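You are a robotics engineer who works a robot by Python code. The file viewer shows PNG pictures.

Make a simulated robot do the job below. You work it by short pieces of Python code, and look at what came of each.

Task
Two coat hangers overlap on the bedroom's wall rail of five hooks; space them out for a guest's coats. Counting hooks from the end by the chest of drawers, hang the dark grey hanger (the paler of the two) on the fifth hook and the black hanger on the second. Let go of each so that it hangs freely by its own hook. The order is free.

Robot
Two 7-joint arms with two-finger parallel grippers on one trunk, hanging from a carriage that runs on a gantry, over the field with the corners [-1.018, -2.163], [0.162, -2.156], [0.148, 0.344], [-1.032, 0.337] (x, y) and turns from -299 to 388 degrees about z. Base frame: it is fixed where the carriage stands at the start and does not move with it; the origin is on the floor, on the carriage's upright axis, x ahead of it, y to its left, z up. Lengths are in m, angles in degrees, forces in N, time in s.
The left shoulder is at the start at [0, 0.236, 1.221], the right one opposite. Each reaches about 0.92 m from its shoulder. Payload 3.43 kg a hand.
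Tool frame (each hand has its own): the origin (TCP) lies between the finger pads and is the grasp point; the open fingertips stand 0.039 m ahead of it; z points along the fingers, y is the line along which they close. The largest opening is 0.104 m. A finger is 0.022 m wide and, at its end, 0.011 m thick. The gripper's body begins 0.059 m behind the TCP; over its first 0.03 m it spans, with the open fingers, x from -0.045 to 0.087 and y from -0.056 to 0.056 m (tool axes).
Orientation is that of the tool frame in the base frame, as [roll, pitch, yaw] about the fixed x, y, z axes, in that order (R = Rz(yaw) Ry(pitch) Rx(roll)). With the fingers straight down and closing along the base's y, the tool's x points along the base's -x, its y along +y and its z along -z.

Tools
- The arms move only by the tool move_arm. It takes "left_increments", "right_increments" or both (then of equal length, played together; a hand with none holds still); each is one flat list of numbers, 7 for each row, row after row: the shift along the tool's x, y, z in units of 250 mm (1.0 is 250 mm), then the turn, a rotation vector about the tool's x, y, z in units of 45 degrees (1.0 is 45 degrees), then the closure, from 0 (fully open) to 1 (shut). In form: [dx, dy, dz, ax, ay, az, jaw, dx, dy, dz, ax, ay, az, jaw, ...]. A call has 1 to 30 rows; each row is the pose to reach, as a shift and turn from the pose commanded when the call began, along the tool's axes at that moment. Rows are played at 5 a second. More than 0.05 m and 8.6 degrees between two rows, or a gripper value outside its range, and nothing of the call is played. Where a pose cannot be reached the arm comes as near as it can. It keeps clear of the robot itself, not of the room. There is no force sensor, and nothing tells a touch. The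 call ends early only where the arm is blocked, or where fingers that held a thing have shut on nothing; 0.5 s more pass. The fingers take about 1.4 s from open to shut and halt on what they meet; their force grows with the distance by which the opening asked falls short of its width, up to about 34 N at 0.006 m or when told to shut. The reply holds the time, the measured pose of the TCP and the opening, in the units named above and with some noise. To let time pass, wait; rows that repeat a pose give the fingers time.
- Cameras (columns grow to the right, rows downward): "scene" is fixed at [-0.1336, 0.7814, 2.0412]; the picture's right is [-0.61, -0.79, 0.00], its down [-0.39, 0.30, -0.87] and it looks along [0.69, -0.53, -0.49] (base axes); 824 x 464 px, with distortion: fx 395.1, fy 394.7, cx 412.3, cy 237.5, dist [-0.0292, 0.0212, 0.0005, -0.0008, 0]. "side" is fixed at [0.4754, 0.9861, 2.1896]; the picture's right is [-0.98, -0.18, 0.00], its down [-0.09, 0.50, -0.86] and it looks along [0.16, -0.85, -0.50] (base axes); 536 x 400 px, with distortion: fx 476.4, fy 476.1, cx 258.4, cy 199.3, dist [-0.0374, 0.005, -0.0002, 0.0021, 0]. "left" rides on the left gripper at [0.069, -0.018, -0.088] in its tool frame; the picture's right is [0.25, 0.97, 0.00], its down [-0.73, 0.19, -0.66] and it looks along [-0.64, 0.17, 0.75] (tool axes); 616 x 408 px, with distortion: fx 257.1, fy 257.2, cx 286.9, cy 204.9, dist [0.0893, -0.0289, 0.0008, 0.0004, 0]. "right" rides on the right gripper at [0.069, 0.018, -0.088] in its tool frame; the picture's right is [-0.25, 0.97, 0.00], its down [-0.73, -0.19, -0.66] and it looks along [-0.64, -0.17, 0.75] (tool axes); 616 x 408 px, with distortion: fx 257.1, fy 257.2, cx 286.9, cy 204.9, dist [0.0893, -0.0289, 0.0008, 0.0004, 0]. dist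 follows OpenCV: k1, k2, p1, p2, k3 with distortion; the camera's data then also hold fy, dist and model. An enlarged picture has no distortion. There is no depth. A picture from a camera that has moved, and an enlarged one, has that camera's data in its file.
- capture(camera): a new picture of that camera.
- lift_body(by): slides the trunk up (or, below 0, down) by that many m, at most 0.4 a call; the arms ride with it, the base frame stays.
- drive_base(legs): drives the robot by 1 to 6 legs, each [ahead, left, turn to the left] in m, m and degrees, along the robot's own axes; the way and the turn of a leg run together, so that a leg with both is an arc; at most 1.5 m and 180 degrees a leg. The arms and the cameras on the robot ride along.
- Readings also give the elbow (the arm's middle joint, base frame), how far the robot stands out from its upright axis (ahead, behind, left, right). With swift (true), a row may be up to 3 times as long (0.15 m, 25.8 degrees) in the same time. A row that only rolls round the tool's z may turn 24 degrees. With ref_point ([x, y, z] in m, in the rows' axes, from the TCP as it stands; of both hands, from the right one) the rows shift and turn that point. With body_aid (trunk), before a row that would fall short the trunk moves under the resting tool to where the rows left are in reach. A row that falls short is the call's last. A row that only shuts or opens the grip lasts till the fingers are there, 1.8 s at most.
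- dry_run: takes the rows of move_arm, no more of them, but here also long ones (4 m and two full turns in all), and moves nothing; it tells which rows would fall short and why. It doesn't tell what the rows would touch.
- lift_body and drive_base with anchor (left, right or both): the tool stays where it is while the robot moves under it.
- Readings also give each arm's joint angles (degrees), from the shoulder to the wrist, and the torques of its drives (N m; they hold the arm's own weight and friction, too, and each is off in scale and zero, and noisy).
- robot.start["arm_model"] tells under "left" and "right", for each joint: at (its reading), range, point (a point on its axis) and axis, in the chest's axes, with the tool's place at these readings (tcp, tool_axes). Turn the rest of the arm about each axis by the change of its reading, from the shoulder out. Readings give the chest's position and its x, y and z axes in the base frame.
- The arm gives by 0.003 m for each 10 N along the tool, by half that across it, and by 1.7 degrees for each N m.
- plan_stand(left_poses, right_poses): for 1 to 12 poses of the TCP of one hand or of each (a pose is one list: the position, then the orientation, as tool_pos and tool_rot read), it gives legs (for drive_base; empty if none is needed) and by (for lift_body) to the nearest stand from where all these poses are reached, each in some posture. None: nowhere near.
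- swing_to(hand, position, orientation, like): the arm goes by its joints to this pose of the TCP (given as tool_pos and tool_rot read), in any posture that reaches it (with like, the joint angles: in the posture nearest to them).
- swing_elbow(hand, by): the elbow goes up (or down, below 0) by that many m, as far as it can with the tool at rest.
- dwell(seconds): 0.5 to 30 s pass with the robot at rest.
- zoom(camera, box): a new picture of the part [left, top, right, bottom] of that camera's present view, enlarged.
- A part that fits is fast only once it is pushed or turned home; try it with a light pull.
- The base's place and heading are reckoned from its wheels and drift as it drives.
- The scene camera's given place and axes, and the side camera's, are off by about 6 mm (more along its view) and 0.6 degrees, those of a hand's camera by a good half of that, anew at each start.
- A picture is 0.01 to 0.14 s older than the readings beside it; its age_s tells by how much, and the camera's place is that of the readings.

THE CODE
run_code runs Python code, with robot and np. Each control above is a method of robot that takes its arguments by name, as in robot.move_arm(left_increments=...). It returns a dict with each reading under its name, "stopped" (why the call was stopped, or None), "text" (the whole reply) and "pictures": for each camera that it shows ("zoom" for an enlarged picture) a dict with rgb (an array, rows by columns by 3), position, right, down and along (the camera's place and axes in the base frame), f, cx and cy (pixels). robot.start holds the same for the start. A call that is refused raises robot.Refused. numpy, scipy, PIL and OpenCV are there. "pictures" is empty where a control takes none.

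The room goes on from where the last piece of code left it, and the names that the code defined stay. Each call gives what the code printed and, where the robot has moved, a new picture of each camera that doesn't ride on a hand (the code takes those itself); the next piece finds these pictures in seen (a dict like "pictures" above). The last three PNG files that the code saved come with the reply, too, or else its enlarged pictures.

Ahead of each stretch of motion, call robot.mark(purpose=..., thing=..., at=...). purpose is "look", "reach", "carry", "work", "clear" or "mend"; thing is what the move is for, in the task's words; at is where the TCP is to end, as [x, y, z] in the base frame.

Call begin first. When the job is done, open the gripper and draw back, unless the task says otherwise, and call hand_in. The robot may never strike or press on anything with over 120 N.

Request:
begin()

```text
The code runs in /workdir/runs/start0.
time_s: 0.0
left_tool_pos: [0.5343, 0.3899, 0.9997]
left_tool_rot: [180.0, 0.0, -180.0]
left_gripper_width: 0.1041
left_joint angles: [16.1, 14.2, 65.1, 38.8, 105.8, 163.9, 89.7]
left_joint torques: [-0.39, 17.95, 15.7, 7.48, -0.04, -0.24, -0.21]
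left_elbow: [0.197, 0.292, 1.0707]
right_tool_pos: [0.4643, -0.1061, 0.9999]
right_tool_rot: [179.9, -0.1, 180.0]
right_gripper_width: 0.1042
right_joint angles: [-15.5, -12.2, 91.9, 38.4, 105.8, 163.9, 121.4]
right_joint torques: [-0.7, 16.43, 16.12, 8.89, 0.1, 0.09, -0.11]
right_elbow: [0.1264, -0.1965, 1.0698]
trunk travel left (down, up): [-0.394, 0.246]
robot x, y, heading: [-0.0005, 0.0009, 0.0]
stands out: [0.582, 0.106, 0.456, 0.323]
chest position: [-0.0002, -0.0004, 1.2215]
chest axes: [[1.0, 0.0, 0.0], [0.0, 1.0, 0.0], [0.0, 0.0, 1.0]]
at 0 s; pictures: scene, side
```

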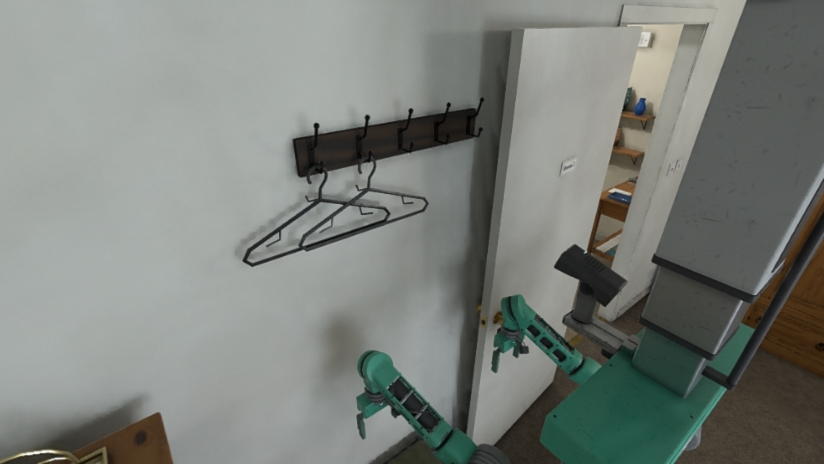

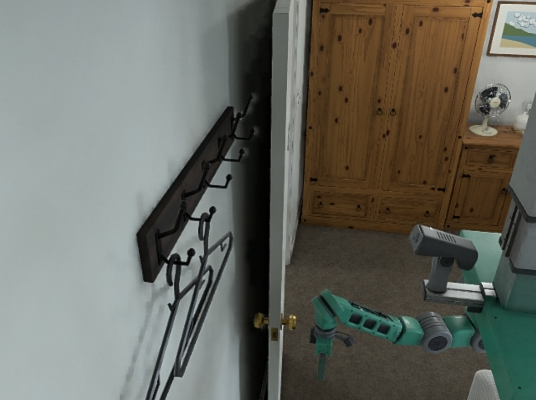

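```python
print(robot.start.keys())
print(robot.start['arm_model'])
for k,v in robot.start['pictures'].items():
    print(k,{a:b for a,b in v.items() if a!='rgb'})
z1=robot.zoom(camera='scene',box=[230,110,440,280])
z2=robot.zoom(camera='scene',box=[380,80,520,185])
z3=robot.zoom(camera='side',box=[120,170,280,330])
print(z1['text'])
print({a:b for a,b in z1['pictures']['zoom'].items() if a!='rgb'}, z1['pictures']['zoom']['rgb'].shape)
```

```text
dict_keys(['stopped', 'text', 'time_s', 'left_tool_pos', 'left_tool_rot', 'left_gripper_width', 'left_joint angles', 'left_joint torques', 'left_elbow', 'right_tool_pos', 'right_tool_rot', 'right_gripper_width', 'right_joint angles', 'right_joint torques', 'right_elbow', 'trunk travel left (down, up)', 'robot x, y, heading', 'stands out', 'chest position', 'chest axes', 'pictures', 'arm_model'])
{'left': {'at': [16.09, 14.16, 65.13, 38.75, 105.84, 163.86, 89.74], 'range': [[-107.0, 107.0], [-66.0, 124.0], [-26.0, 95.0], [2.0, 147.0], [-164.0, 164.0], [-164.0, 164.0], [-172.0, 172.0]], 'point': [[0.0, 0.2359, 0.1028], [0.0, 0.2359, 0.0], [0.038, 0.2469, -0.1568], [0.1974, 0.2928, -0.1499], [0.3165, 0.3272, -0.1264], [0.5337, 0.3898, -0.006], [0.5337, 0.3898, -0.076]], 'axis': [[0.0, 0.0, 1.0], [0.2771, -0.9608, 0.0], [0.2771, -0.9608, 0.0], [0.2771, -0.9608, 0.0], [-0.848, -0.2446, -0.4702], [-0.866, -0.0038, 0.5001], [-0.0001, 0.0002, 1.0]], 'slides': [False, False, False, False, False, False, False], 'tcp': [0.5337, 0.3898, -0.2205], 'tool_axes': [[-1.0, 0.0001, -0.0001], [0.0001, 1.0, -0.0002], [0.0001, -0.0002, -1.0]]}, 'right': {'at': [-15.53, -12.17, 91.86, 38.36, 105.82, 163.87, 121.35], 'range': [[-107.0, 107.0], [-66.0, 124.0], [-26.0, 95.0], [2.0, 147.0], [-164.0, 164.0], [-164.0, 164.0], [-172.0, 172.0]], 'point': [[0.0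, -0.2359, 0.1028], [0.0, -0.2359, 0.0], [-0.0328, -0.245, -0.158], [0.1269, -0.2007, -0.1501], [0.2464, -0.1675, -0.1265], [0.4642, -0.107, -0.0061], [0.4642, -0.107, -0.0761]], 'axis': [[0.0, 0.0, -1.0], [0.2677, -0.9635, 0.0], [0.2677, -0.9635, 0.0], [0.2677, -0.9635, 0.0], [0.8504, 0.2362, 0.4702], [0.7396, 0.4505, -0.5001], [0.0001, 0.0, -1.0]], 'slides': [False, False, False, False, False, False, False], 'tcp': [0.4642, -0.107, -0.2206], 'tool_axes': [[-1.0, 0.0, -0.0001], [0.0001, 1.0, 0.0], [0.0001, 0.0, -1.0]]}}
scene {'position': array([-0.1336,  0.7814,  2.0412]), 'right': array([-0.6114, -0.7913,  0.    ]), 'down': array([-0.3871,  0.2991, -0.8722]), 'along': array([ 0.6902, -0.5333, -0.4892]), 'f': 395.1, 'cx': 412.3, 'cy': 237.5, 'fy': 394.7, 'dist': array([-0.0292,  0.0212,  0.0005, -0.0008,  0.    ]), 'model': 'radial', 'age_s': 0.044}
right {'position': array([ 0.395 , -0.09  ,  1.0877]), 'right': array([0.2529, 0.9675, 0.0013]), 'down': array([ 0.7287, -0.1913,  0.6576]), 'along': array([ 0.6364, -0.1654, -0.7533]), 'f': 257.1, 'cx': 286.9, 'cy': 204.9, 'fy': 257.2, 'dist': array([ 0.0893, -0.0289,  0.0008,  0.0004,  0.    ]), 'model': 'radial', 'age_s': 0.019}
left {'position': array([0.4648, 0.3718, 1.089 ]), 'right': array([-2.535e-01,  9.673e-01, -2.000e-04]), 'down': array([0.7279, 0.191 , 0.6586]), 'along': array([ 0.6372,  0.1667, -0.7525]), 'f': 257.1, 'cx': 286.9, 'cy': 204.9, 'fy': 257.2, 'dist': array([ 0.0893, -0.0289,  0.0008,  0.0004,  0.    ]), 'model': 'radial', 'age_s': 0.046}
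side {'position': array([0.4754, 0.9861, 2.1896]), 'right': array([-0.9837, -0.1796,  0.    ]), 'down': array([-0.0905,  0.4957, -0.8637]), 'along': array([ 0.1552, -0.8497, -0.5039]), 'f': 476.4, 'cx': 258.4, 'cy': 199.3, 'fy': 476.1, 'dist': array([-0.0374,  0.005 , -0.0002,  0.0021,  0.    ]), 'model': 'radial', 'age_s': 0.028}
2.68 times; it has an f, cx and cy of its own
{'position': array([-0.1336,  0.7814,  2.0412]), 'right': array([-0.6114, -0.7913,  0.    ]), 'down': array([-0.3871,  0.2991, -0.8722]), 'along': array([ 0.6902, -0.5333, -0.4892]), 'f': 1060.8, 'cx': 620.9, 'cy': 345.1, 'age_s': 0.044} (460, 824, 3)
at 0 s; pictures: 002_zoom.png, 003_zoom.png, 004_zoom.png
```

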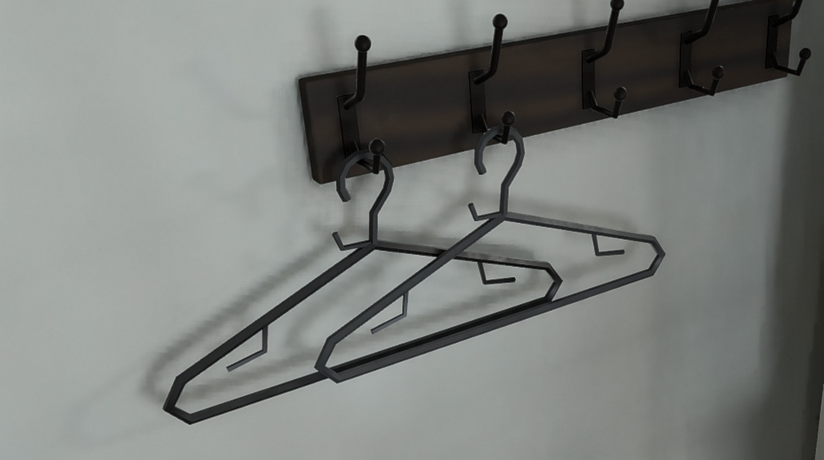

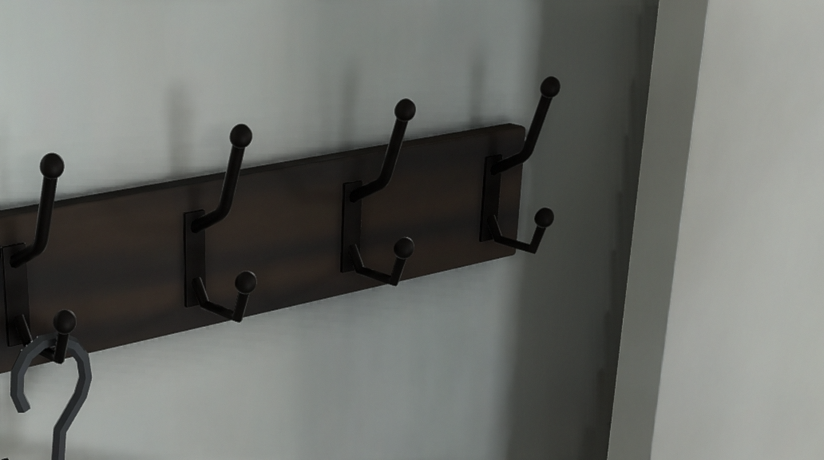

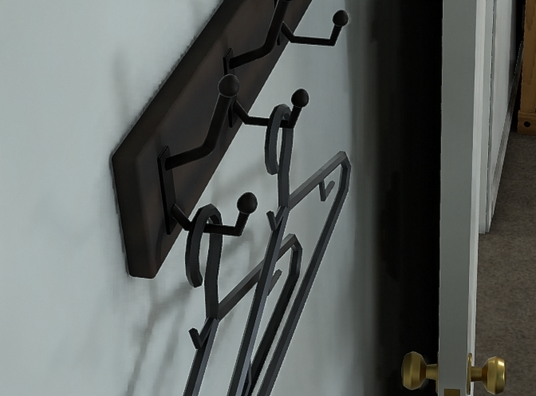

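```python
import cv2, PIL.Image as I
def zm(cam,box,name=None,gain=1.0,scale=1):
    p=robot.zoom(camera=cam,box=box)['pictures']['zoom']
    if name:
        save(p,name,gain,scale)
    return p
def save(p,name,gain=1.0,scale=1):
    a=p['rgb'].astype(float)/255
    a=(np.clip(a,0,1)**(1/gain)*255).astype(np.uint8)
    if scale!=1: a=cv2.resize(a,None,fx=scale,fy=scale,interpolation=cv2.INTER_CUBIC)
    I.fromarray(a).save(name)
A1=zm('scene',[280,110,417,187],'a1.png',1.6)
B1=zm('side',[150,190,239,257],'b1.png',1.6)
B2=zm('side',[180,80,300,200],'b2.png',1.6)
for p in (A1,B1,B2): print(p['rgb'].shape,p['f'],p['cx'],p['cy'])
```

```text
(460, 824, 3) 2337.2 791.0 759.1
(396, 536, 3) 2802.4 645.0 54.7
(396, 536, 3) 1564.3 329.0 393.3
at 0 s; pictures: a1.png, b1.png, b2.png
```

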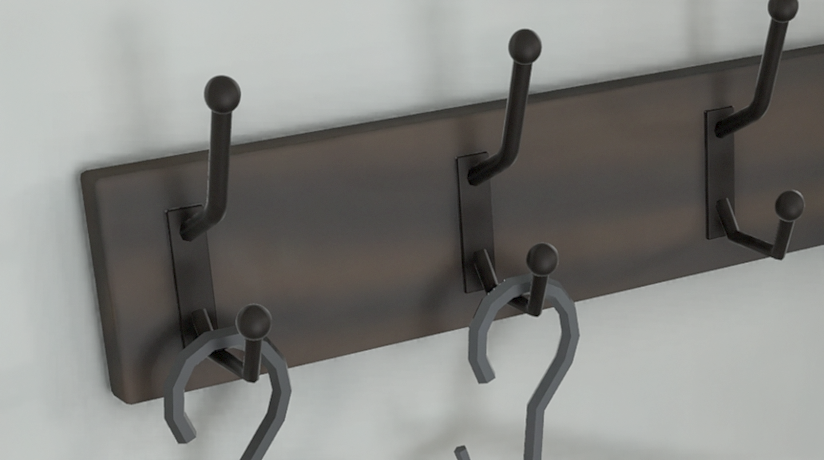

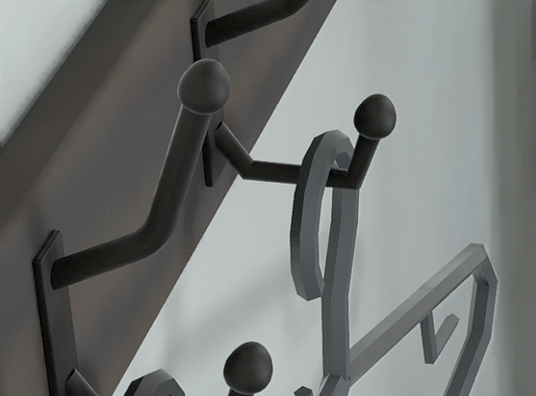

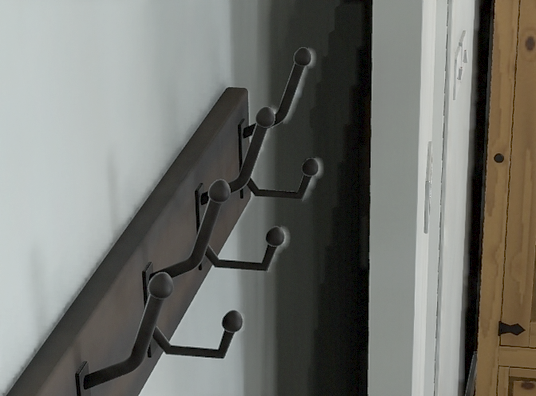

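```python
np.set_printoptions(precision=4,suppress=True,linewidth=150)
def ray(p,u,v):
    if 'dist' in p:
        K=np.array([[p['f'],0,p['cx']],[0,p.get('fy',p['f']),p['cy']],[0,0,1]])
        x,y=cv2.undistortPoints(np.array([[[u,v]]],float),K,np.array(p['dist']))[0,0]
    else:
        x=(u-p['cx'])/p['f'];y=(v-p['cy'])/p['f']
    d=p['along']+x*p['right']+y*p['down']
    return np.array(p['position']),d/np.linalg.norm(d)
def tri(*obs):
    M=np.zeros((3,3));b=np.zeros(3);rs=[]
    for p,u,v in obs:
        o,d=ray(p,u,v);P=np.eye(3)-np.outer(d,d);M+=P;b+=P@o;rs.append((o,P))
    X=np.linalg.solve(M,b)
    return X,np.array([np.linalg.norm(P@(X-o)) for o,P in rs])
def proj(p,X):
    X=np.atleast_2d(X)-p['position']
    x=X@p['right']/(X@p['along']);y=X@p['down']/(X@p['along'])
    if 'dist' in p:
        k1,k2,p1,p2,k3=p['dist'];r=x*x+y*y;s=1+k1*r+k2*r*r+k3*r**3
        x,y=x*s+2*p1*x*y+p2*(r+2*x*x),y*s+p1*(r+2*y*y)+2*p2*x*y
    return np.c_[p['f']*x+p['cx'],p.get('fy',p['f'])*y+p['cy']]
Z1=z1['pictures']['zoom'];Z2=z2['pictures']['zoom'];Z3=z3['pictures']['zoom']
obs={'U1':((A1,222,94),(B1,204,87)),'U2':((A1,525,46),(B2,160,285)),'U3':((Z2,240,135),(B2,219,191)),'U4':((Z2,405,109),(B2,265,117)),'U5':((Z2,550,87),(B2,302,56)),
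'L1':((A1,253,321),(B1,248,368)),'L2':((A1,542,259),(B1,375,117)),'L3':((Z2,245,282),(B2,232,321)),'L4':((Z2,404,247),(B2,275,236)),'L5':((Z2,544,217),(B2,310,166)),
'C2':((A1,535,310),(B1,354,180)),'C3':((Z2,238,317),(B2,222,354)),'C4':((Z2,395,281),(B2,265,267)),'C5':((Z2,533,249),(B2,301,195)),
'D3':((Z2,204,302),(B2,167,349)),'D4':((Z2,361,269),(B2,217,263)),'D5':((Z2,499,238),(B2,257,192)),
'gneck':((Z1,502,216),(Z3,282,211)),'bneck':((Z1,373,245),(Z3,212,320)),
'gR':((Z1,655,240),(Z3,343,156)),'bR':((Z1,551,266),(Z3,293,238))}
P={}
for k,o in obs.items():
    P[k],e=tri(*o);print(k,P[k],e)
A2=zm('scene',[230,180,367,275],'a2.png',1.6)
A3=zm('scene',[320,145,440,235],'a3.png',1.6)
B3=zm('side',[110,270,260,400],'b3.png',1.6)
```

```text
U1 [0.6925 0.4118 1.83  ] [0.0018 0.0018]
U2 [0.694  0.2787 1.8289] [0.0023 0.0023]
U3 [0.6942 0.1484 1.8284] [0.0031 0.0031]
U4 [0.6951 0.0164 1.8272] [0.0038 0.0038]
U5 [ 0.6964 -0.1169  1.8261] [0.0038 0.0038]
L1 [0.6872 0.4125 1.7439] [0.0018 0.0018]
L2 [0.6882 0.2798 1.7426] [0.0024 0.0024]
L3 [0.6891 0.1487 1.7419] [0.0029 0.0029]
L4 [0.6898 0.0169 1.7411] [0.0036 0.0036]
L5 [ 0.6907 -0.1155  1.7403] [0.0037 0.0037]
C2 [0.6962 0.2796 1.7185] [0.0022 0.0022]
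C3 [0.6963 0.1489 1.718 ] [0.003 0.003]
C4 [0.6975 0.0166 1.7167] [0.0037 0.0037]
C5 [ 0.6977 -0.1144  1.7165] [0.0039 0.0039]
D3 [0.7318 0.1492 1.7188] [0.0035 0.0035]
D4 [0.7321 0.0166 1.717 ] [0.0039 0.0039]
D5 [ 0.7327 -0.1154  1.7165] [0.0044 0.0044]
gneck [0.7074 0.2813 1.639 ] [0.0031 0.0031]
bneck [0.7197 0.413  1.6406] [0.0018 0.0018]
gR [0.7071 0.086  1.5604] [0.0039 0.0039]
bR [0.7202 0.2175 1.5615] [0.0035 0.0035]
at 0 s; pictures: a2.png, a3.png, b3.png
```

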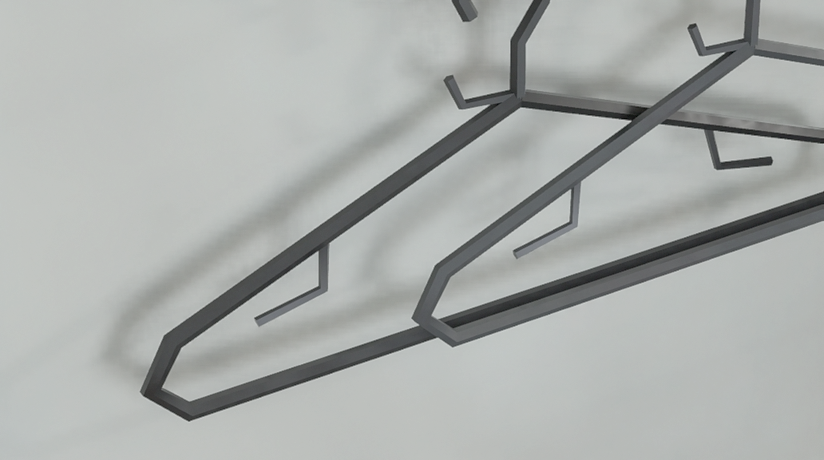

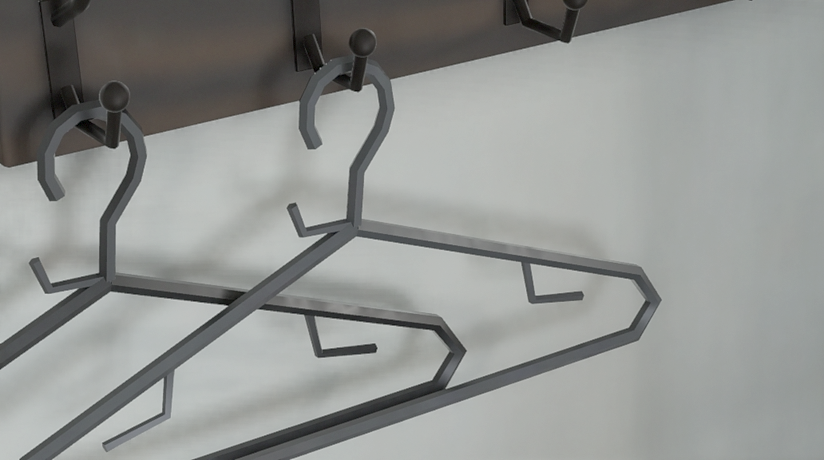

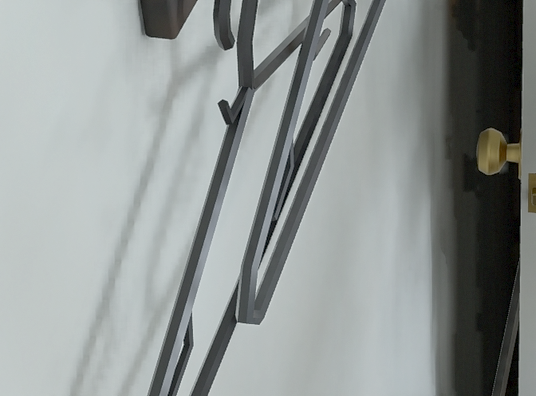

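```python
def onx(p,u,v,x):
    o,d=ray(p,u,v);return o+d*(x-o[0])/d[0]
def onz(p,u,v,z):
    o,d=ray(p,u,v);return o+d*(z-o[2])/d[2]
print('grey hook')
for uv in [(486,378),(478,358),(478,329),(490,302),(512,286),(540,281),(562,299),(571,328),(562,358),(535,405)]:
    print(onx(A1,*uv,0.707))
print('grey body')
for uv in [(356,172),(354,228),(303,234),(292,206),(638,270),(654,299),(638,334),(526,263),(531,300),(582,296)]:
    print(uv,onx(A3,*uv,0.707))
for uv in [(750,46),(443,270),(422,316),(454,338)]:
    print(uv,onx(A2,*uv,0.707))
print('black')
for uv in [(517,40),(517,98),(172,340),(150,390),(190,412)]:
    print(uv,onx(A2,*uv,0.72))
print('board corner',tri((A1,82,171),(Z3,112,158)),tri((A1,112,392),(Z3,129,274)))
print('plate',tri((A1,166,210),(B1,36,264)))
A4=zm('scene',[450,10,670,140],'a4.png',1.2)
A5=zm('scene',[440,280,577,357],'a5.png',1.3)
B4=zm('side',[230,280,330,360],'b4.png',1.3)
```

```text
grey hook
[0.707  0.2983 1.6911]
[0.707  0.3015 1.7008]
[0.707  0.3006 1.7136]
[0.707  0.2939 1.7241]
[0.707  0.2826 1.7289]
[0.707  0.2685 1.7284]
[0.707  0.2579 1.7182]
[0.707  0.254  1.7043]
[0.707  0.2594 1.6917]
[0.707  0.2745 1.6733]
grey body
(356, 172) [0.707  0.275  1.6712]
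(354, 228) [0.707  0.2781 1.6412]
(303, 234) [0.707  0.3085 1.6456]
(292, 206) [0.707  0.3136 1.662 ]
(638, 270) [0.707  0.0865 1.5665]
(654, 299) [0.707  0.0737 1.5443]
(638, 334) [0.707  0.0857 1.5247]
(526, 263) [0.707  0.1679 1.5925]
(531, 300) [0.707  0.1648 1.5689]
(582, 296) [0.707  0.1282 1.5613]
(750, 46) [0.707  0.2786 1.6421]
(443, 270) [0.707  0.4693 1.5662]
(422, 316) [0.707 0.484 1.544]
(454, 338) [0.707  0.469  1.5252]
black
(517, 40) [0.72   0.4079 1.6736]
(517, 98) [0.72   0.4118 1.6425]
(172, 340) [0.72   0.6027 1.5672]
(150, 390) [0.72   0.6177 1.5445]
(190, 412) [0.72   0.6023 1.5256]
board corner (array([0.7579, 0.4451, 1.7923]), array([0.0022, 0.0022])) (array([0.7587, 0.4456, 1.7017]), array([0.0014, 0.0014]))
plate (array([0.7397, 0.4203, 1.7766]), array([0.0022, 0.0022]))
at 0 s; pictures: a4.png, a5.png, b4.png
```

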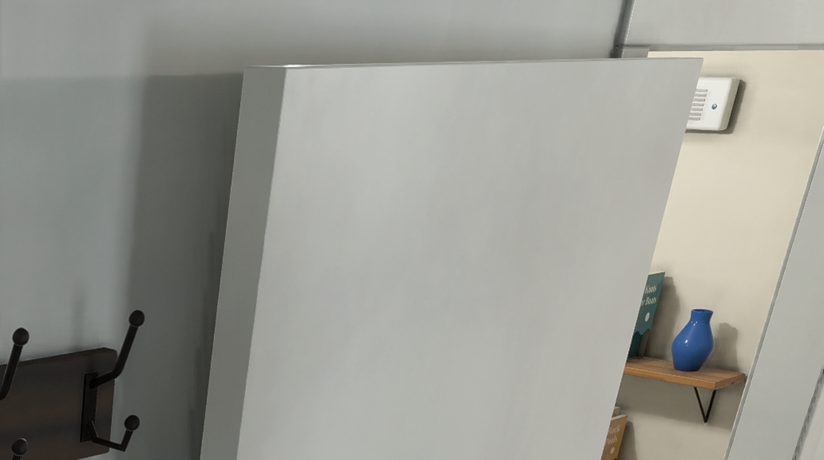

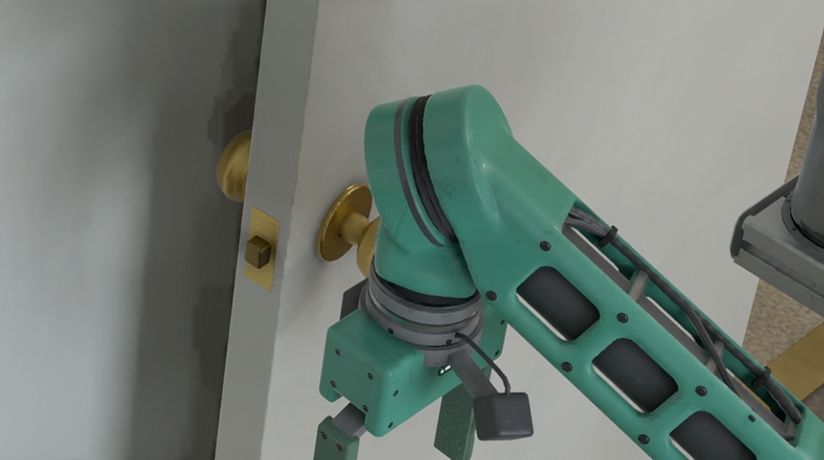

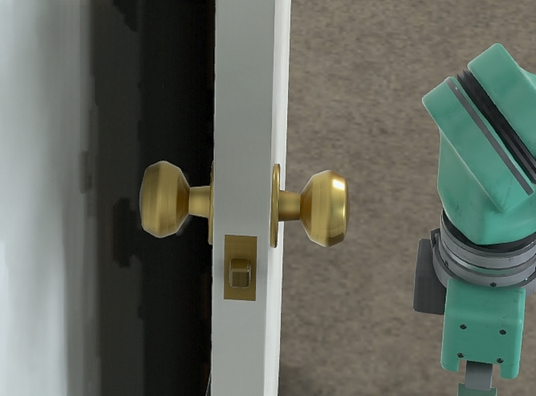

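```python
print('latch',tri((A5,252,207),(B4,225,234)),tri((A5,279,222),(B4,257,236)),tri((A5,271,291),(B4,255,300)))
S=robot.start['pictures']['scene'];D=robot.start['pictures']['side']
for uv in [(244,67),(286,66),(702,58)]:
    print(ray(A4,*uv))
B5=zm('side',[220,0,354,100],'b5.png',1.2)
A6=zm('scene',[0,340,220,464],'a6.png',1.3)
a=np.hstack([robot.start['pictures']['left']['rgb'],robot.start['pictures']['right']['rgb']]);I.fromarray(a).save('h.png')
```

```text
latch (array([ 0.6403, -0.1552,  1.0283]), array([0.0041, 0.0041])) (array([ 0.6188, -0.1573,  1.0288]), array([0.0044, 0.0044])) (array([ 0.6189, -0.1573,  0.969 ]), array([0.005, 0.005]))
(array([-0.1336,  0.7814,  2.0412]), array([ 0.6374, -0.7703, -0.0198]))
(array([-0.1336,  0.7814,  2.0412]), array([ 0.6176, -0.7863, -0.0191]))
(array([-0.1336,  0.7814,  2.0412]), array([ 0.4207, -0.9071, -0.0135]))
at 0 s; pictures: b5.png, a6.png, h.png
```

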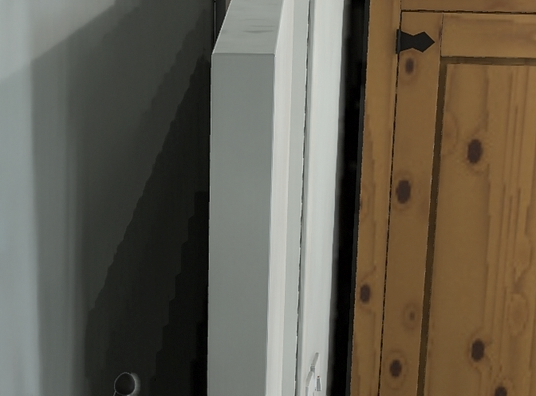

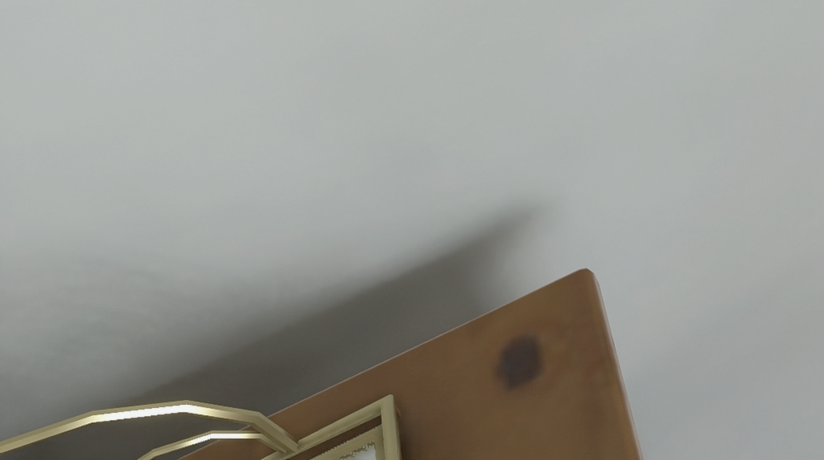

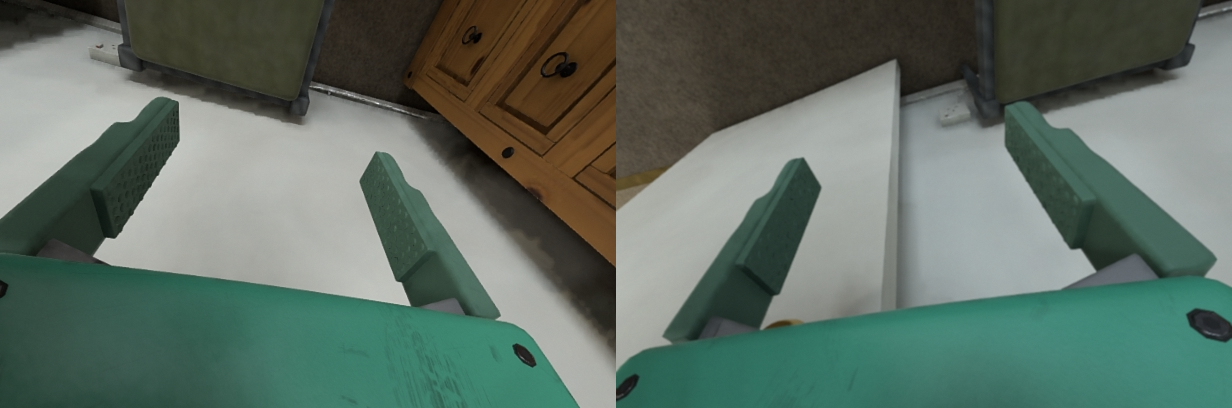

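```python
d1,_=tri((A4,244,67),(B5,211,54));d2,_=tri((A4,286,66),(B5,274,55));print(d1,d2)
print(onz(A4,702,58,d2[2]), onz(A4,702,58,onx(A4,286,66,d2[0])[2]))
Rr=robot.start['pictures']['right']
print('door bottom from right cam',onz(Rr,895-616,60,0.01),onz(Rr,715-616,132,0.01))
print('scene bottom', onz(S,553,382,0.01))
Ll=robot.start['pictures']['left']
print('chest',onz(Ll,404,85,0.0))
for z in (0.8,0.9,1.0,1.1,1.2): print(onz(A6,590,268,z))
```

```text
[ 0.6521 -0.1663  2.0127] [ 0.615  -0.1696  2.0133]
[ 0.7367 -1.095   2.0133] [ 0.5893 -0.7773  2.018 ]
door bottom from right cam [ 0.6148 -0.1762  0.01  ] [ 0.6949 -1.0054  0.01  ]
scene bottom [ 0.6893 -0.9903  0.01  ]
chest [0.6677 0.8979 0.    ]
[1.1556 0.9369 0.8   ]
[1.0517 0.9244 0.9   ]
[0.9479 0.9118 1.    ]
[0.844  0.8993 1.1   ]
[0.7401 0.8868 1.2   ]
at 0 s; pictures: none, as the robot has not moved
```

```python
from scipy.spatial.transform import Rotation as Ro, Slerp
from scipy.optimize import least_squares
def Rm(rpy): return Ro.from_euler('xyz',rpy,degrees=True).as_matrix()
def Rz(a): return Ro.from_euler('z',a,degrees=True).as_matrix()
cmd={'p':np.array([0.5338,0.3898,1.0003]),'R':Rm([180,0,-180]),'j':0.0}
def jaw(w): return float(np.clip(1-w/0.104,0,1))
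def rows(poses):
    out=[]
    for p,R,j in poses:
        out+=list(cmd['R'].T@(np.array(p)-cmd['p'])/0.25)+list(Ro.from_matrix(cmd['R'].T@R).as_rotvec(degrees=True)/45)+[j]
    return [float(x) for x in out]
def show(r):
    for k in ('stopped','time_s','left_tool_pos','left_tool_rot','left_gripper_width','left_joint angles','left_joint torques','left_elbow','chest position'): print(k,r.get(k))
def go(poses):
    r=robot.move_arm(left_increments=rows(poses))
    cmd['p'],cmd['R'],cmd['j']=np.array(poses[-1][0]),poses[-1][1],poses[-1][2]
    show(r);print('cmd',cmd['p'],Ro.from_matrix(cmd['R']).as_euler('xyz',degrees=True))
    if r['stopped']: print(r['text'])
    return r
def ease(n):
    t=np.arange(1,n+1)/n
    return 0.5-0.5*np.cos(np.pi*t)
def line(p1,R1,j1,n,p0=None,R0=None,j0=None):
    p0=cmd['p'] if p0 is None else p0;R0=cmd['R'] if R0 is None else R0;j0=cmd['j'] if j0 is None else j0
    sl=Slerp([0,1],Ro.from_matrix([R0,R1]))
    return [(p0+(np.array(p1)-p0)*s,sl(min(s,1)).as_matrix(),j0+(j1-j0)*s) for s in ease(n)]
for uv in [(576,185),(574,225),(516,255)]: print(onx(A2,*uv,0.707))
a=np.radians(21.7)
sx=np.array([0,np.cos(a),-np.sin(a)]);sz=np.array([1.,0,0]);Rg=Rz(0.32)@np.c_[sx,np.cross(sz,sx),sz]
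g0=np.array([0.707,0.2786,1.640])+0.19*sx
pre=g0-np.array([0.10,0,0])
print(g0,pre,Ro.from_matrix(Rg).as_euler('xyz',degrees=True))
path=line(pre,Rg,jaw(0.032),22)
print(robot.dry_run(left_increments=rows(path))['text'])
t=g0-[0.024,0,0]
more=[(t,Rg,1),(t+[0,0,0.03],Rg,1),(t+[-0.05,0,0.03],Rg,1),(t+[-0.075,-0.2,0.03],Rz(10)@Rg,1),(t+[-0.075,-0.4,0.03],Rz(10)@Rg,1),(t+[0.005,-0.4,0.03],Rg,1),(t+[0.005,-0.4,0.0],Rg,1)]
r=robot.dry_run(left_increments=rows(path+more));print(r)
```

```text
[0.707  0.3904 1.591 ]
[0.707  0.3941 1.5682]
[0.707  0.4289 1.5615]
[0.707  0.4551 1.5697] [0.607  0.4551 1.5697] [90.   21.7  90.32]
left hand would fall short: row 18, 19, 20, 21, 22 (row 18: joint 5 at its end (1 is at the shoulder); short by 0.025 m and 5.0 degrees; another posture of the arm reaches the last pose; with body_aid the robot looks for a place from which the rows are in reach)
{'stopped': None, 'text': 'left hand would fall short: row 18, 19, 20, 21, 22, 23, 24, 25, 26 (row 18: joint 5 at its end (1 is at the shoulder); short by 0.025 m and 5.0 degrees; another posture of the arm reaches the last pose; with body_aid the robot looks for a place from which the rows are in reach)', 'left hand would fall short': 'row 18, 19, 20, 21, 22, 23, 24, 25, 26 (row 18: joint 5 at its end (1 is at the shoulder); short by 0.025 m and 5.0 degrees; another posture of the arm reaches the last pose; with body_aid the robot looks for a place from which the rows are in reach)', 'pictures': {}}
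at 0 s; pictures: scene, side
```

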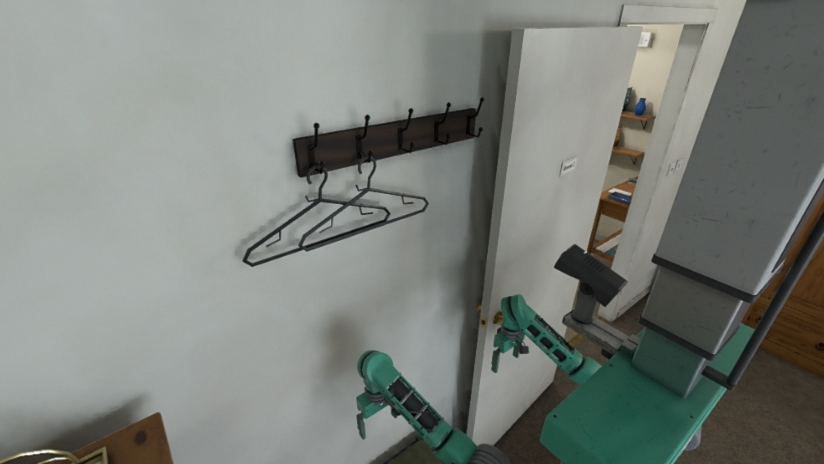

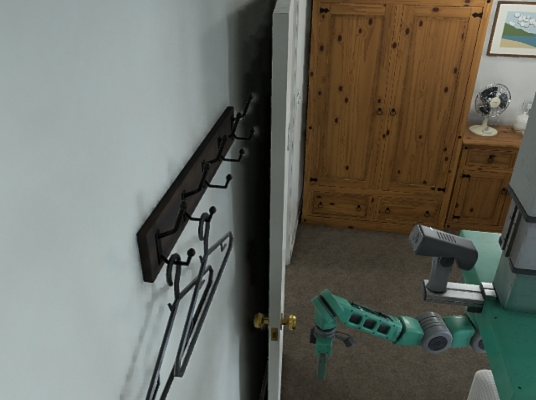

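```python
AM=robot.start['arm_model']
def fk(q,hand='left',chest=np.array([0,0,1.221]),full=False):
    m=AM[hand];R=np.eye(3);t=np.zeros(3);pts=[]
    for i in range(7):
        ax=np.array(m['axis'][i]);ax=ax/np.linalg.norm(ax);pt=np.array(m['point'][i])
        pts.append(R@pt+t+chest)
        Ri=Ro.from_rotvec(ax*np.radians(q[i]-m['at'][i])).as_matrix()
        t=t+R@(pt-Ri@pt);R=R@Ri
    p=R@np.array(m['tcp'])+t+chest;RR=R@np.array(m['tool_axes']).T
    return (p,RR,np.array(pts)) if full else (p,RR)
def ik(p,R,q0,hand='left',chest=np.array([0,0,1.221]),w=2e-5):
    rg=np.array(AM[hand]['range']);q0=np.clip(q0,rg[:,0]+.1,rg[:,1]-.1)
    def f(q):
        a,b=fk(q,hand,chest)
        mg=np.minimum(q-rg[:,0],rg[:,1]-q)
        return np.r_[a-p,0.3*Ro.from_matrix(b@R.T).as_rotvec(),w*(q-q0),1e-4*np.maximum(0,20-mg)]
    s=least_squares(f,q0,bounds=(rg[:,0],rg[:,1]),x_scale=50)
    return s.x,np.linalg.norm(f(s.x)[:6])
for dz in (0,0.12,0.22):
  for qi in ([20,60,30,40,150,80,60],[20,60,30,40,-150,-80,-60]):
    print('dz',dz,qi)
    q=np.array(qi,float)
    for p,R,_ in [(pre,Rg,0)]+more:
        q,e=ik(p,R,q,chest=np.array([0,0,1.221+dz]));print(np.round(q),round(e,4))
```

```text
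dz 0 [20, 60, 30, 40, 150, 80, 60]
[ 23.  89. -13.  95. 164. 102.  77.] 0.0482
[ 19.  93. -13.  80. 164.  88.  82.] 0.0577
[ 19.  98. -13.  75. 164.  87.  83.] 0.0586
[ 22.  95. -13.  85. 164.  97.  79.] 0.0515
[ -3.  88.  -6.  93. 135. 103.  81.] 0.0
[-29.  90.  -6.  82. 111.  95.  92.] 0.0
[-21.  95.  -6.  68. 134.  81.  98.] 0.0
[-21.  89.  -6.  74. 134.  81.  97.] 0.0
dz 0 [20, 60, 30, 40, -150, -80, -60]
[  54.  124.  -21.    2. -164. -164.  -69.] 0.4429
[  50.  124.  -26.    2. -164. -164.  -76.] 0.4732
[  51.  124.  -23.    2. -164. -164.  -72.] 0.4793
[  54.  124.  -19.    2. -164. -164.  -66.] 0.4575
[  46.  124.  -14.    2. -164. -164.  -64.] 0.5603
[  25.  124.  -26.    2. -164. -164.  -90.] 0.6457
[  23.  124.  -26.    2. -164. -164.  -86.] 0.6135
[  22.  122.  -26.    2. -164. -164.  -90.] 0.608
dz 0.12 [20, 60, 30, 40, 150, 80, 60]
[ 23.  70. -13. 111. 164.  99.  78.] 0.0538
[ 19.  74. -13.  97. 164.  86.  83.] 0.061
[ 19.  79. -13.  93. 164.  87.  83.] 0.0593
[ 22.  76. -13. 103. 164.  96.  79.] 0.0539
[ -3.  67.  -6. 111. 136.  99.  83.] 0.0
[-29.  70.  -6. 100. 112.  93.  94.] 0.0
[-21.  74.  -6.  88. 134.  80.  98.] 0.0
[-21.  69.  -6.  91. 134.  79.  99.] 0.0
dz 0.12 [20, 60, 30, 40, -150, -80, -60]
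[  51.  116.  -26.    2. -164. -164.  -86.] 0.4288
[  47.  113.  -26.    2. -164. -164.  -90.] 0.4527
[  48.  116.  -26.    2. -164. -164.  -86.] 0.4578
[  50.  118.  -26.    2. -164. -164.  -83.] 0.4403
[  39.  117.  -26.    2. -164. -164.  -93.] 0.5471
[  -6.  108.  -26.    2. -164.  -81. -172.] 0.4883
[  -7.  108.  -26.    2. -164.  -76. -172.] 0.4392
[  -7.  106.  -26.    2. -164.  -78. -172.] 0.4331
dz 0.22 [20, 60, 30, 40, 150, 80, 60]
[ 21.  55. -13. 120. 164.  92.  80.] 0.0651
[ 18.  60. -13. 105. 164.  80.  86.] 0.0698
[ 18.  64. -13. 103. 164.  82.  85.] 0.0667
[ 20.  61. -13. 113. 164.  90.  81.] 0.0629
[ -3.  50.  -6. 121. 140.  90.  89.] 0.0
[-29.  54.  -6. 110. 113.  87. 101.] 0.0
[-21.  59.  -6.  98. 135.  74. 103.] 0.0
[-21.  55.  -6. 100. 136.  72. 105.] 0.0
dz 0.22 [20, 60, 30, 40, -150, -80, -60]
[  26.   96.  -26.    2. -164. -100. -172.] 0.3678
[  23.   97.  -26.    2. -164.  -93. -172.] 0.3521
[  23.  100.  -26.    2. -164.  -91. -172.] 0.3592
[  25.   99.  -26.    2. -164.  -95. -172.] 0.3686
[  12.   98.  -26.    2. -164.  -95. -172.] 0.4331
[  -6.   99.  -26.    2. -164.  -87. -172.] 0.469
[  -7.  100.  -26.    2. -164.  -83. -172.] 0.4181
[  -7.   97.  -26.    2. -164.  -84. -172.] 0.4113
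at 0 s; pictures: none, as the robot has not moved
```

```python
def Ry(a): return Ro.from_euler('y',a,degrees=True).as_matrix()
for psi in (12,16,20):
    Rp=Rg@Ry(psi);zt=Rp[:,2]
    t=g0-0.022*zt;pre=g0-0.10*zt
    b0=np.array([0.72,0.4118,1.640])+0.085*sx;tb=b0-0.022*zt
    more=[(t,Rp,1),(t+[0,0,0.03],Rp,1),(t+[-0.05,0,0.03],Rp,1),(t+[-0.075,-0.2,0.03],Rz(10)@Rp,1),(t+[-0.075,-0.4,0.03],Rz(10)@Rp,1),(t+[0.005,-0.4,0.03],Rp,1),(t+[0.005,-0.4,0.0],Rp,1),(t+[0.005,-0.4,0.0]-0.07*zt,Rp,1),(b0-0.1*zt,Rp,1),(tb,Rp,1),(tb+[-0.06,0,0.03],Rp,1),(tb+[-0.06,-0.132,0.03],Rp,1)]
    q=np.array([20,60,30,40,150,80,60.]);print(psi,zt)
    for p,R,_ in [(pre,Rp,0)]+more:
        q,e=ik(p,R,q);print(np.round(q),round(e,4))
    path=line(pre,Rp,jaw(0.032),18)
    print(robot.dry_run(left_increments=rows(path+more))['text'])
```

```text
12 [ 0.9771  0.1986 -0.0769]
[ 21.  74.  24.  70. 160.  99.  79.] 0.0001
[ 20.  92.  -6.  71. 164.  85.  83.] 0.0003
[ 20. 100. -10.  66. 164.  84.  83.] 0.0016
[ 22.  94.  -6.  77. 162.  95.  80.] 0.0001
[ -9.  90.  -3.  84. 116. 106.  82.] 0.0
[-33.  97.  -6.  69.  95.  99.  97.] 0.0
[-25. 102.  -6.  55. 116.  84. 105.] 0.0
[-25.  95.  -5.  62. 116.  86. 103.] 0.0
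[-30.  88.  -1.  74. 108.  97.  94.] 0.0
[ 25.  99. -10.  77. 164.  96.  79.] 0.002
[ 21. 106. -13.  59. 164.  80.  85.] 0.0198
[ 24. 106. -12.  68. 164.  91.  80.] 0.0127
[ 10. 100.  -6.  74. 148.  99.  81.] 0.0
left hand would fall short: row 20, 27, 28, 29 (row 20: joint 5 at its end (1 is at the shoulder); short by 0.01 m and 0.0 degrees; another posture of the arm reaches the last pose; with body_aid the robot looks for a place from which the rows are in reach)
16 [ 0.9598  0.2615 -0.1019]
[ 19.  72.  31.  63. 153.  99.  80.] 0.0
[ 18.  86.  11.  59. 158.  85.  85.] 0.0
[ 18.  96.   1.  58. 158.  85.  85.] 0.0
[ 20.  92.  -0.  73. 156.  97.  80.] 0.0
[-11.  89.   3.  78. 111. 106.  83.] 0.0
[-34.  98.  -3.  62.  90. 101. 100.] 0.0
[-27. 104.  -5.  48. 111.  86. 108.] 0.0
[-27.  97.  -3.  56. 111.  87. 106.] 0.0
[-32.  90.   2.  67. 103.  98.  97.] 0.0
[ 22.  96.  -3.  72. 158.  97.  79.] 0.0001
[ 21. 106.  -9.  54. 164.  79.  86.] 0.0012
[ 24. 104.  -6.  62. 162.  91.  81.] 0.0001
[  8. 100.  -3.  70. 142. 100.  82.] 0.0
left hand would fall short: row 28 (row 28: joint 5 at its end (1 is at the shoulder); short by 0.004 m and 0.0 degrees; another posture of the arm reaches the last pose; with body_aid the robot looks for a place from which the rows are in reach)
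20 [ 0.9379  0.323  -0.1265]
[ 16.  70.  40.  55. 147.  98.  81.] 0.0
[ 16.  83.  21.  51. 153.  85.  87.] 0.0
[ 16.  93.  11.  50. 153.  85.  87.] 0.0
[ 18.  88.  11.  64. 150.  97.  81.] 0.0
[-12.  85.  15.  67. 106. 106.  85.] 0.0
[-34.  97.   6.  50.  85. 102. 103.] 0.0
[-28. 105.   3.  34. 106.  86. 113.] 0.0
[-28.  96.   7.  43. 106.  88. 110.] 0.0
[-33.  88.  14.  53.  98.  98. 101.] 0.0
[ 20.  92.  10.  62. 151.  98.  81.] 0.0
[ 20. 105.  -2.  48. 158.  79.  88.] 0.0001
[ 22. 104.  -3.  59. 156.  92.  82.] 0.0
[  6. 100.   0.  66. 136. 101.  83.] 0.0
every row is in reach
at 0 s; pictures: scene, side
```

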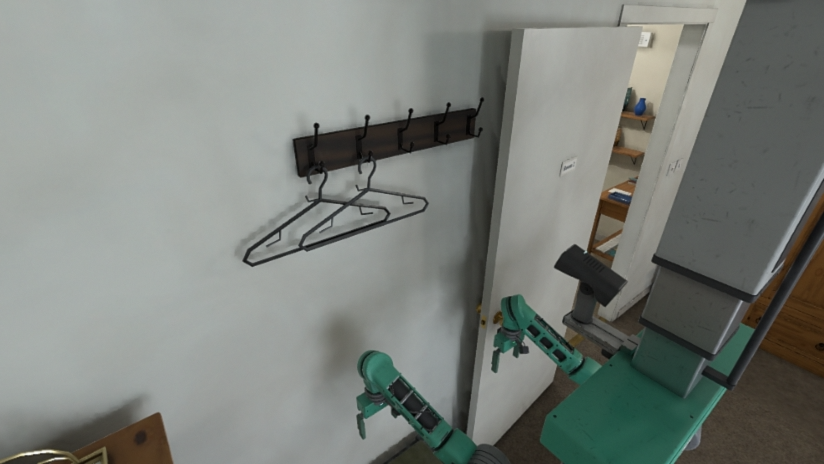

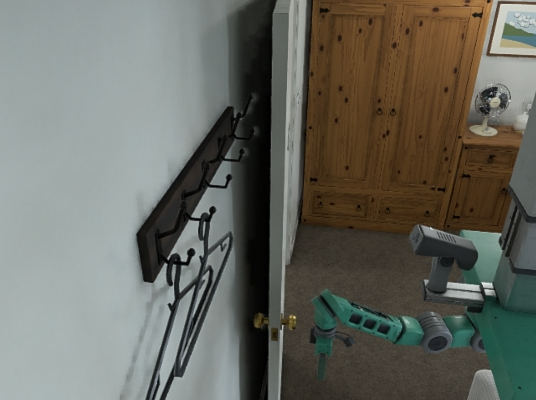

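```python
A7=zm('scene',[530,230,700,370],'a7.png',1.3)
B7=zm('side',[390,205,530,330],'b7.png',1.3)
print(tri((S,564,257),(D,415,238)),tri((S,616,293),(D,472,252)),tri((S,570,318),(D,425,288)))
for q in ([-34,97,6,50,85,102,103],[-34,98,-3,62,90,101,100],[-11,89,3,78,111,106,83]):
    print(fk(q,full=True)[2])
```

```text
(array([0.2763, 0.0051, 1.5402]), array([0.0006, 0.0006])) (array([0.1403, 0.0029, 1.5141]), array([0.0013, 0.0013])) (array([0.2263, 0.0017, 1.3861]), array([0.0034, 0.0034]))
[[ 0.      0.2359  1.3238]
 [ 0.      0.2359  1.221 ]
 [ 0.1331  0.1462  1.2407]
 [ 0.2567  0.0627  1.3137]
 [ 0.3297  0.0135  1.404 ]
 [ 0.4261 -0.0516  1.6322]
 [ 0.4865 -0.0172  1.6239]]
[[ 0.      0.2359  1.3238]
 [ 0.      0.2359  1.221 ]
 [ 0.1328  0.1464  1.2435]
 [ 0.2636  0.0581  1.2951]
 [ 0.3313  0.0125  1.3913]
 [ 0.4142 -0.0435  1.627 ]
 [ 0.4775 -0.0144  1.6198]]
[[0.     0.2359 1.3238]
 [0.     0.2359 1.221 ]
 [0.1587 0.2051 1.2182]
 [0.3161 0.1744 1.2614]
 [0.3729 0.1634 1.3735]
 [0.4165 0.1549 1.6257]
 [0.4799 0.1839 1.6189]]
at 0 s; pictures: a7.png, b7.png
```

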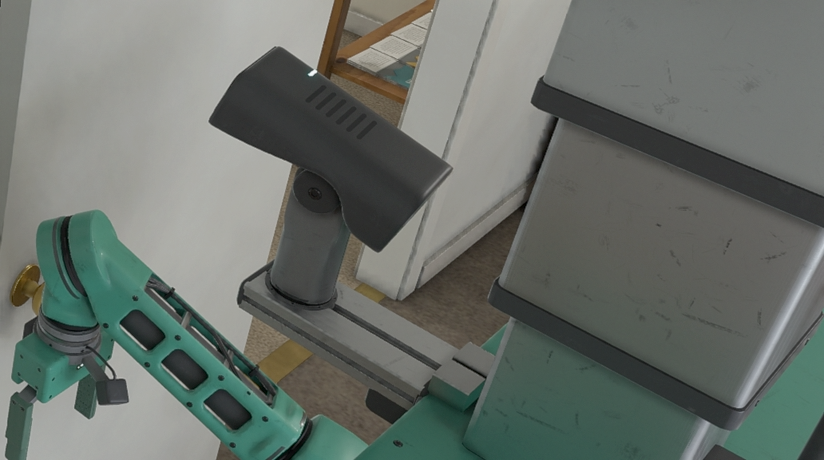

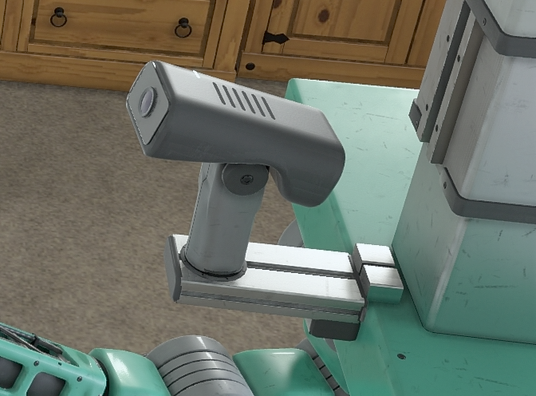

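```python
for psi in (16,):
    Rp=Rg@Ry(psi);zt=Rp[:,2]
    t=g0-0.022*zt;pre=g0-0.10*zt
    path=line(pre,Rp,jaw(0.032),8)
    more=[(t,Rp,1),(t+[0,0.015,0.035],Rp,1),(t+[-0.05,0,0.03],Rp,1),(t+[-0.075,-0.2,0.03],Rz(9)@Rp,1)]+[(t+[-0.075,-0.4-d,0.03],Rz(9)@Rp,1) for d in (0,0.02,0.04,0.06,0.08,0.1,0.14,0.18,0.25)]
    print(robot.dry_run(left_increments=rows(path+more))['text'])
```

```text
left hand would fall short: row 17, 18, 19, 20, 21 (row 17: the arm would meet the robot's body; short by 0.01 m and 0.0 degrees; the last pose is in reach with the trunk moved by 0.2 m; with body_aid the robot looks for a place from which the rows are in reach)
at 0 s; pictures: scene, side
```

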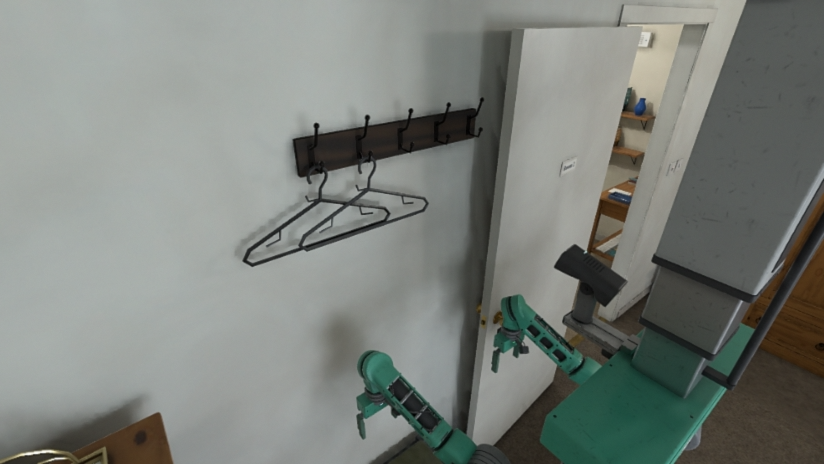

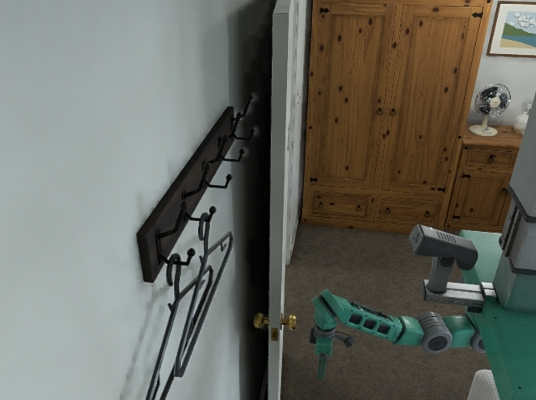

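```python
Rp=Rg@Ry(17);zt=Rp[:,2]
pre=g0-0.09*zt
path=line(pre,Rp,jaw(0.032),22)
print(robot.dry_run(left_increments=rows(path))['text'])
print(max(np.degrees(Ro.from_matrix(a[1].T@b[1]).magnitude()) for a,b in zip(path,path[1:])),max(np.linalg.norm(a[0]-b[0]) for a,b in zip(path,path[1:])))
robot.mark(purpose='reach',thing='dark grey hanger',at=[float(x) for x in g0-0.022*zt])
r1=go(path)
H1=robot.capture(camera='left')['pictures']['left'];save(H1,'h1.png',1.3,2)
A8=zm('scene',[260,195,397,300],'a8.png',1.4)
B8=zm('side',[150,310,260,400],'b8.png',1.4)
```

```text
every row is in reach
6.86344830934194 0.041777058878379916
stopped None
time_s 5.0
left_tool_pos [0.6192, 0.4302, 1.5803]
left_tool_rot [96.6, 20.7, 108.7]
left_gripper_width 0.0337
left_joint angles [18.0, 62.9, 59.1, 36.0, 155.7, 88.3, 84.3]
left_joint torques [-0.62, 19.13, 10.53, 4.95, -0.17, -1.27, -0.18]
left_elbow [0.2474, 0.3186, 1.268]
chest position [-0.0002, -0.0002, 1.2244]
cmd [0.6211 0.4302 1.5795] [ 96.6365  20.7071 108.5338]
at 5 s; pictures: scene, side, h1.png, a8.png, b8.png
```

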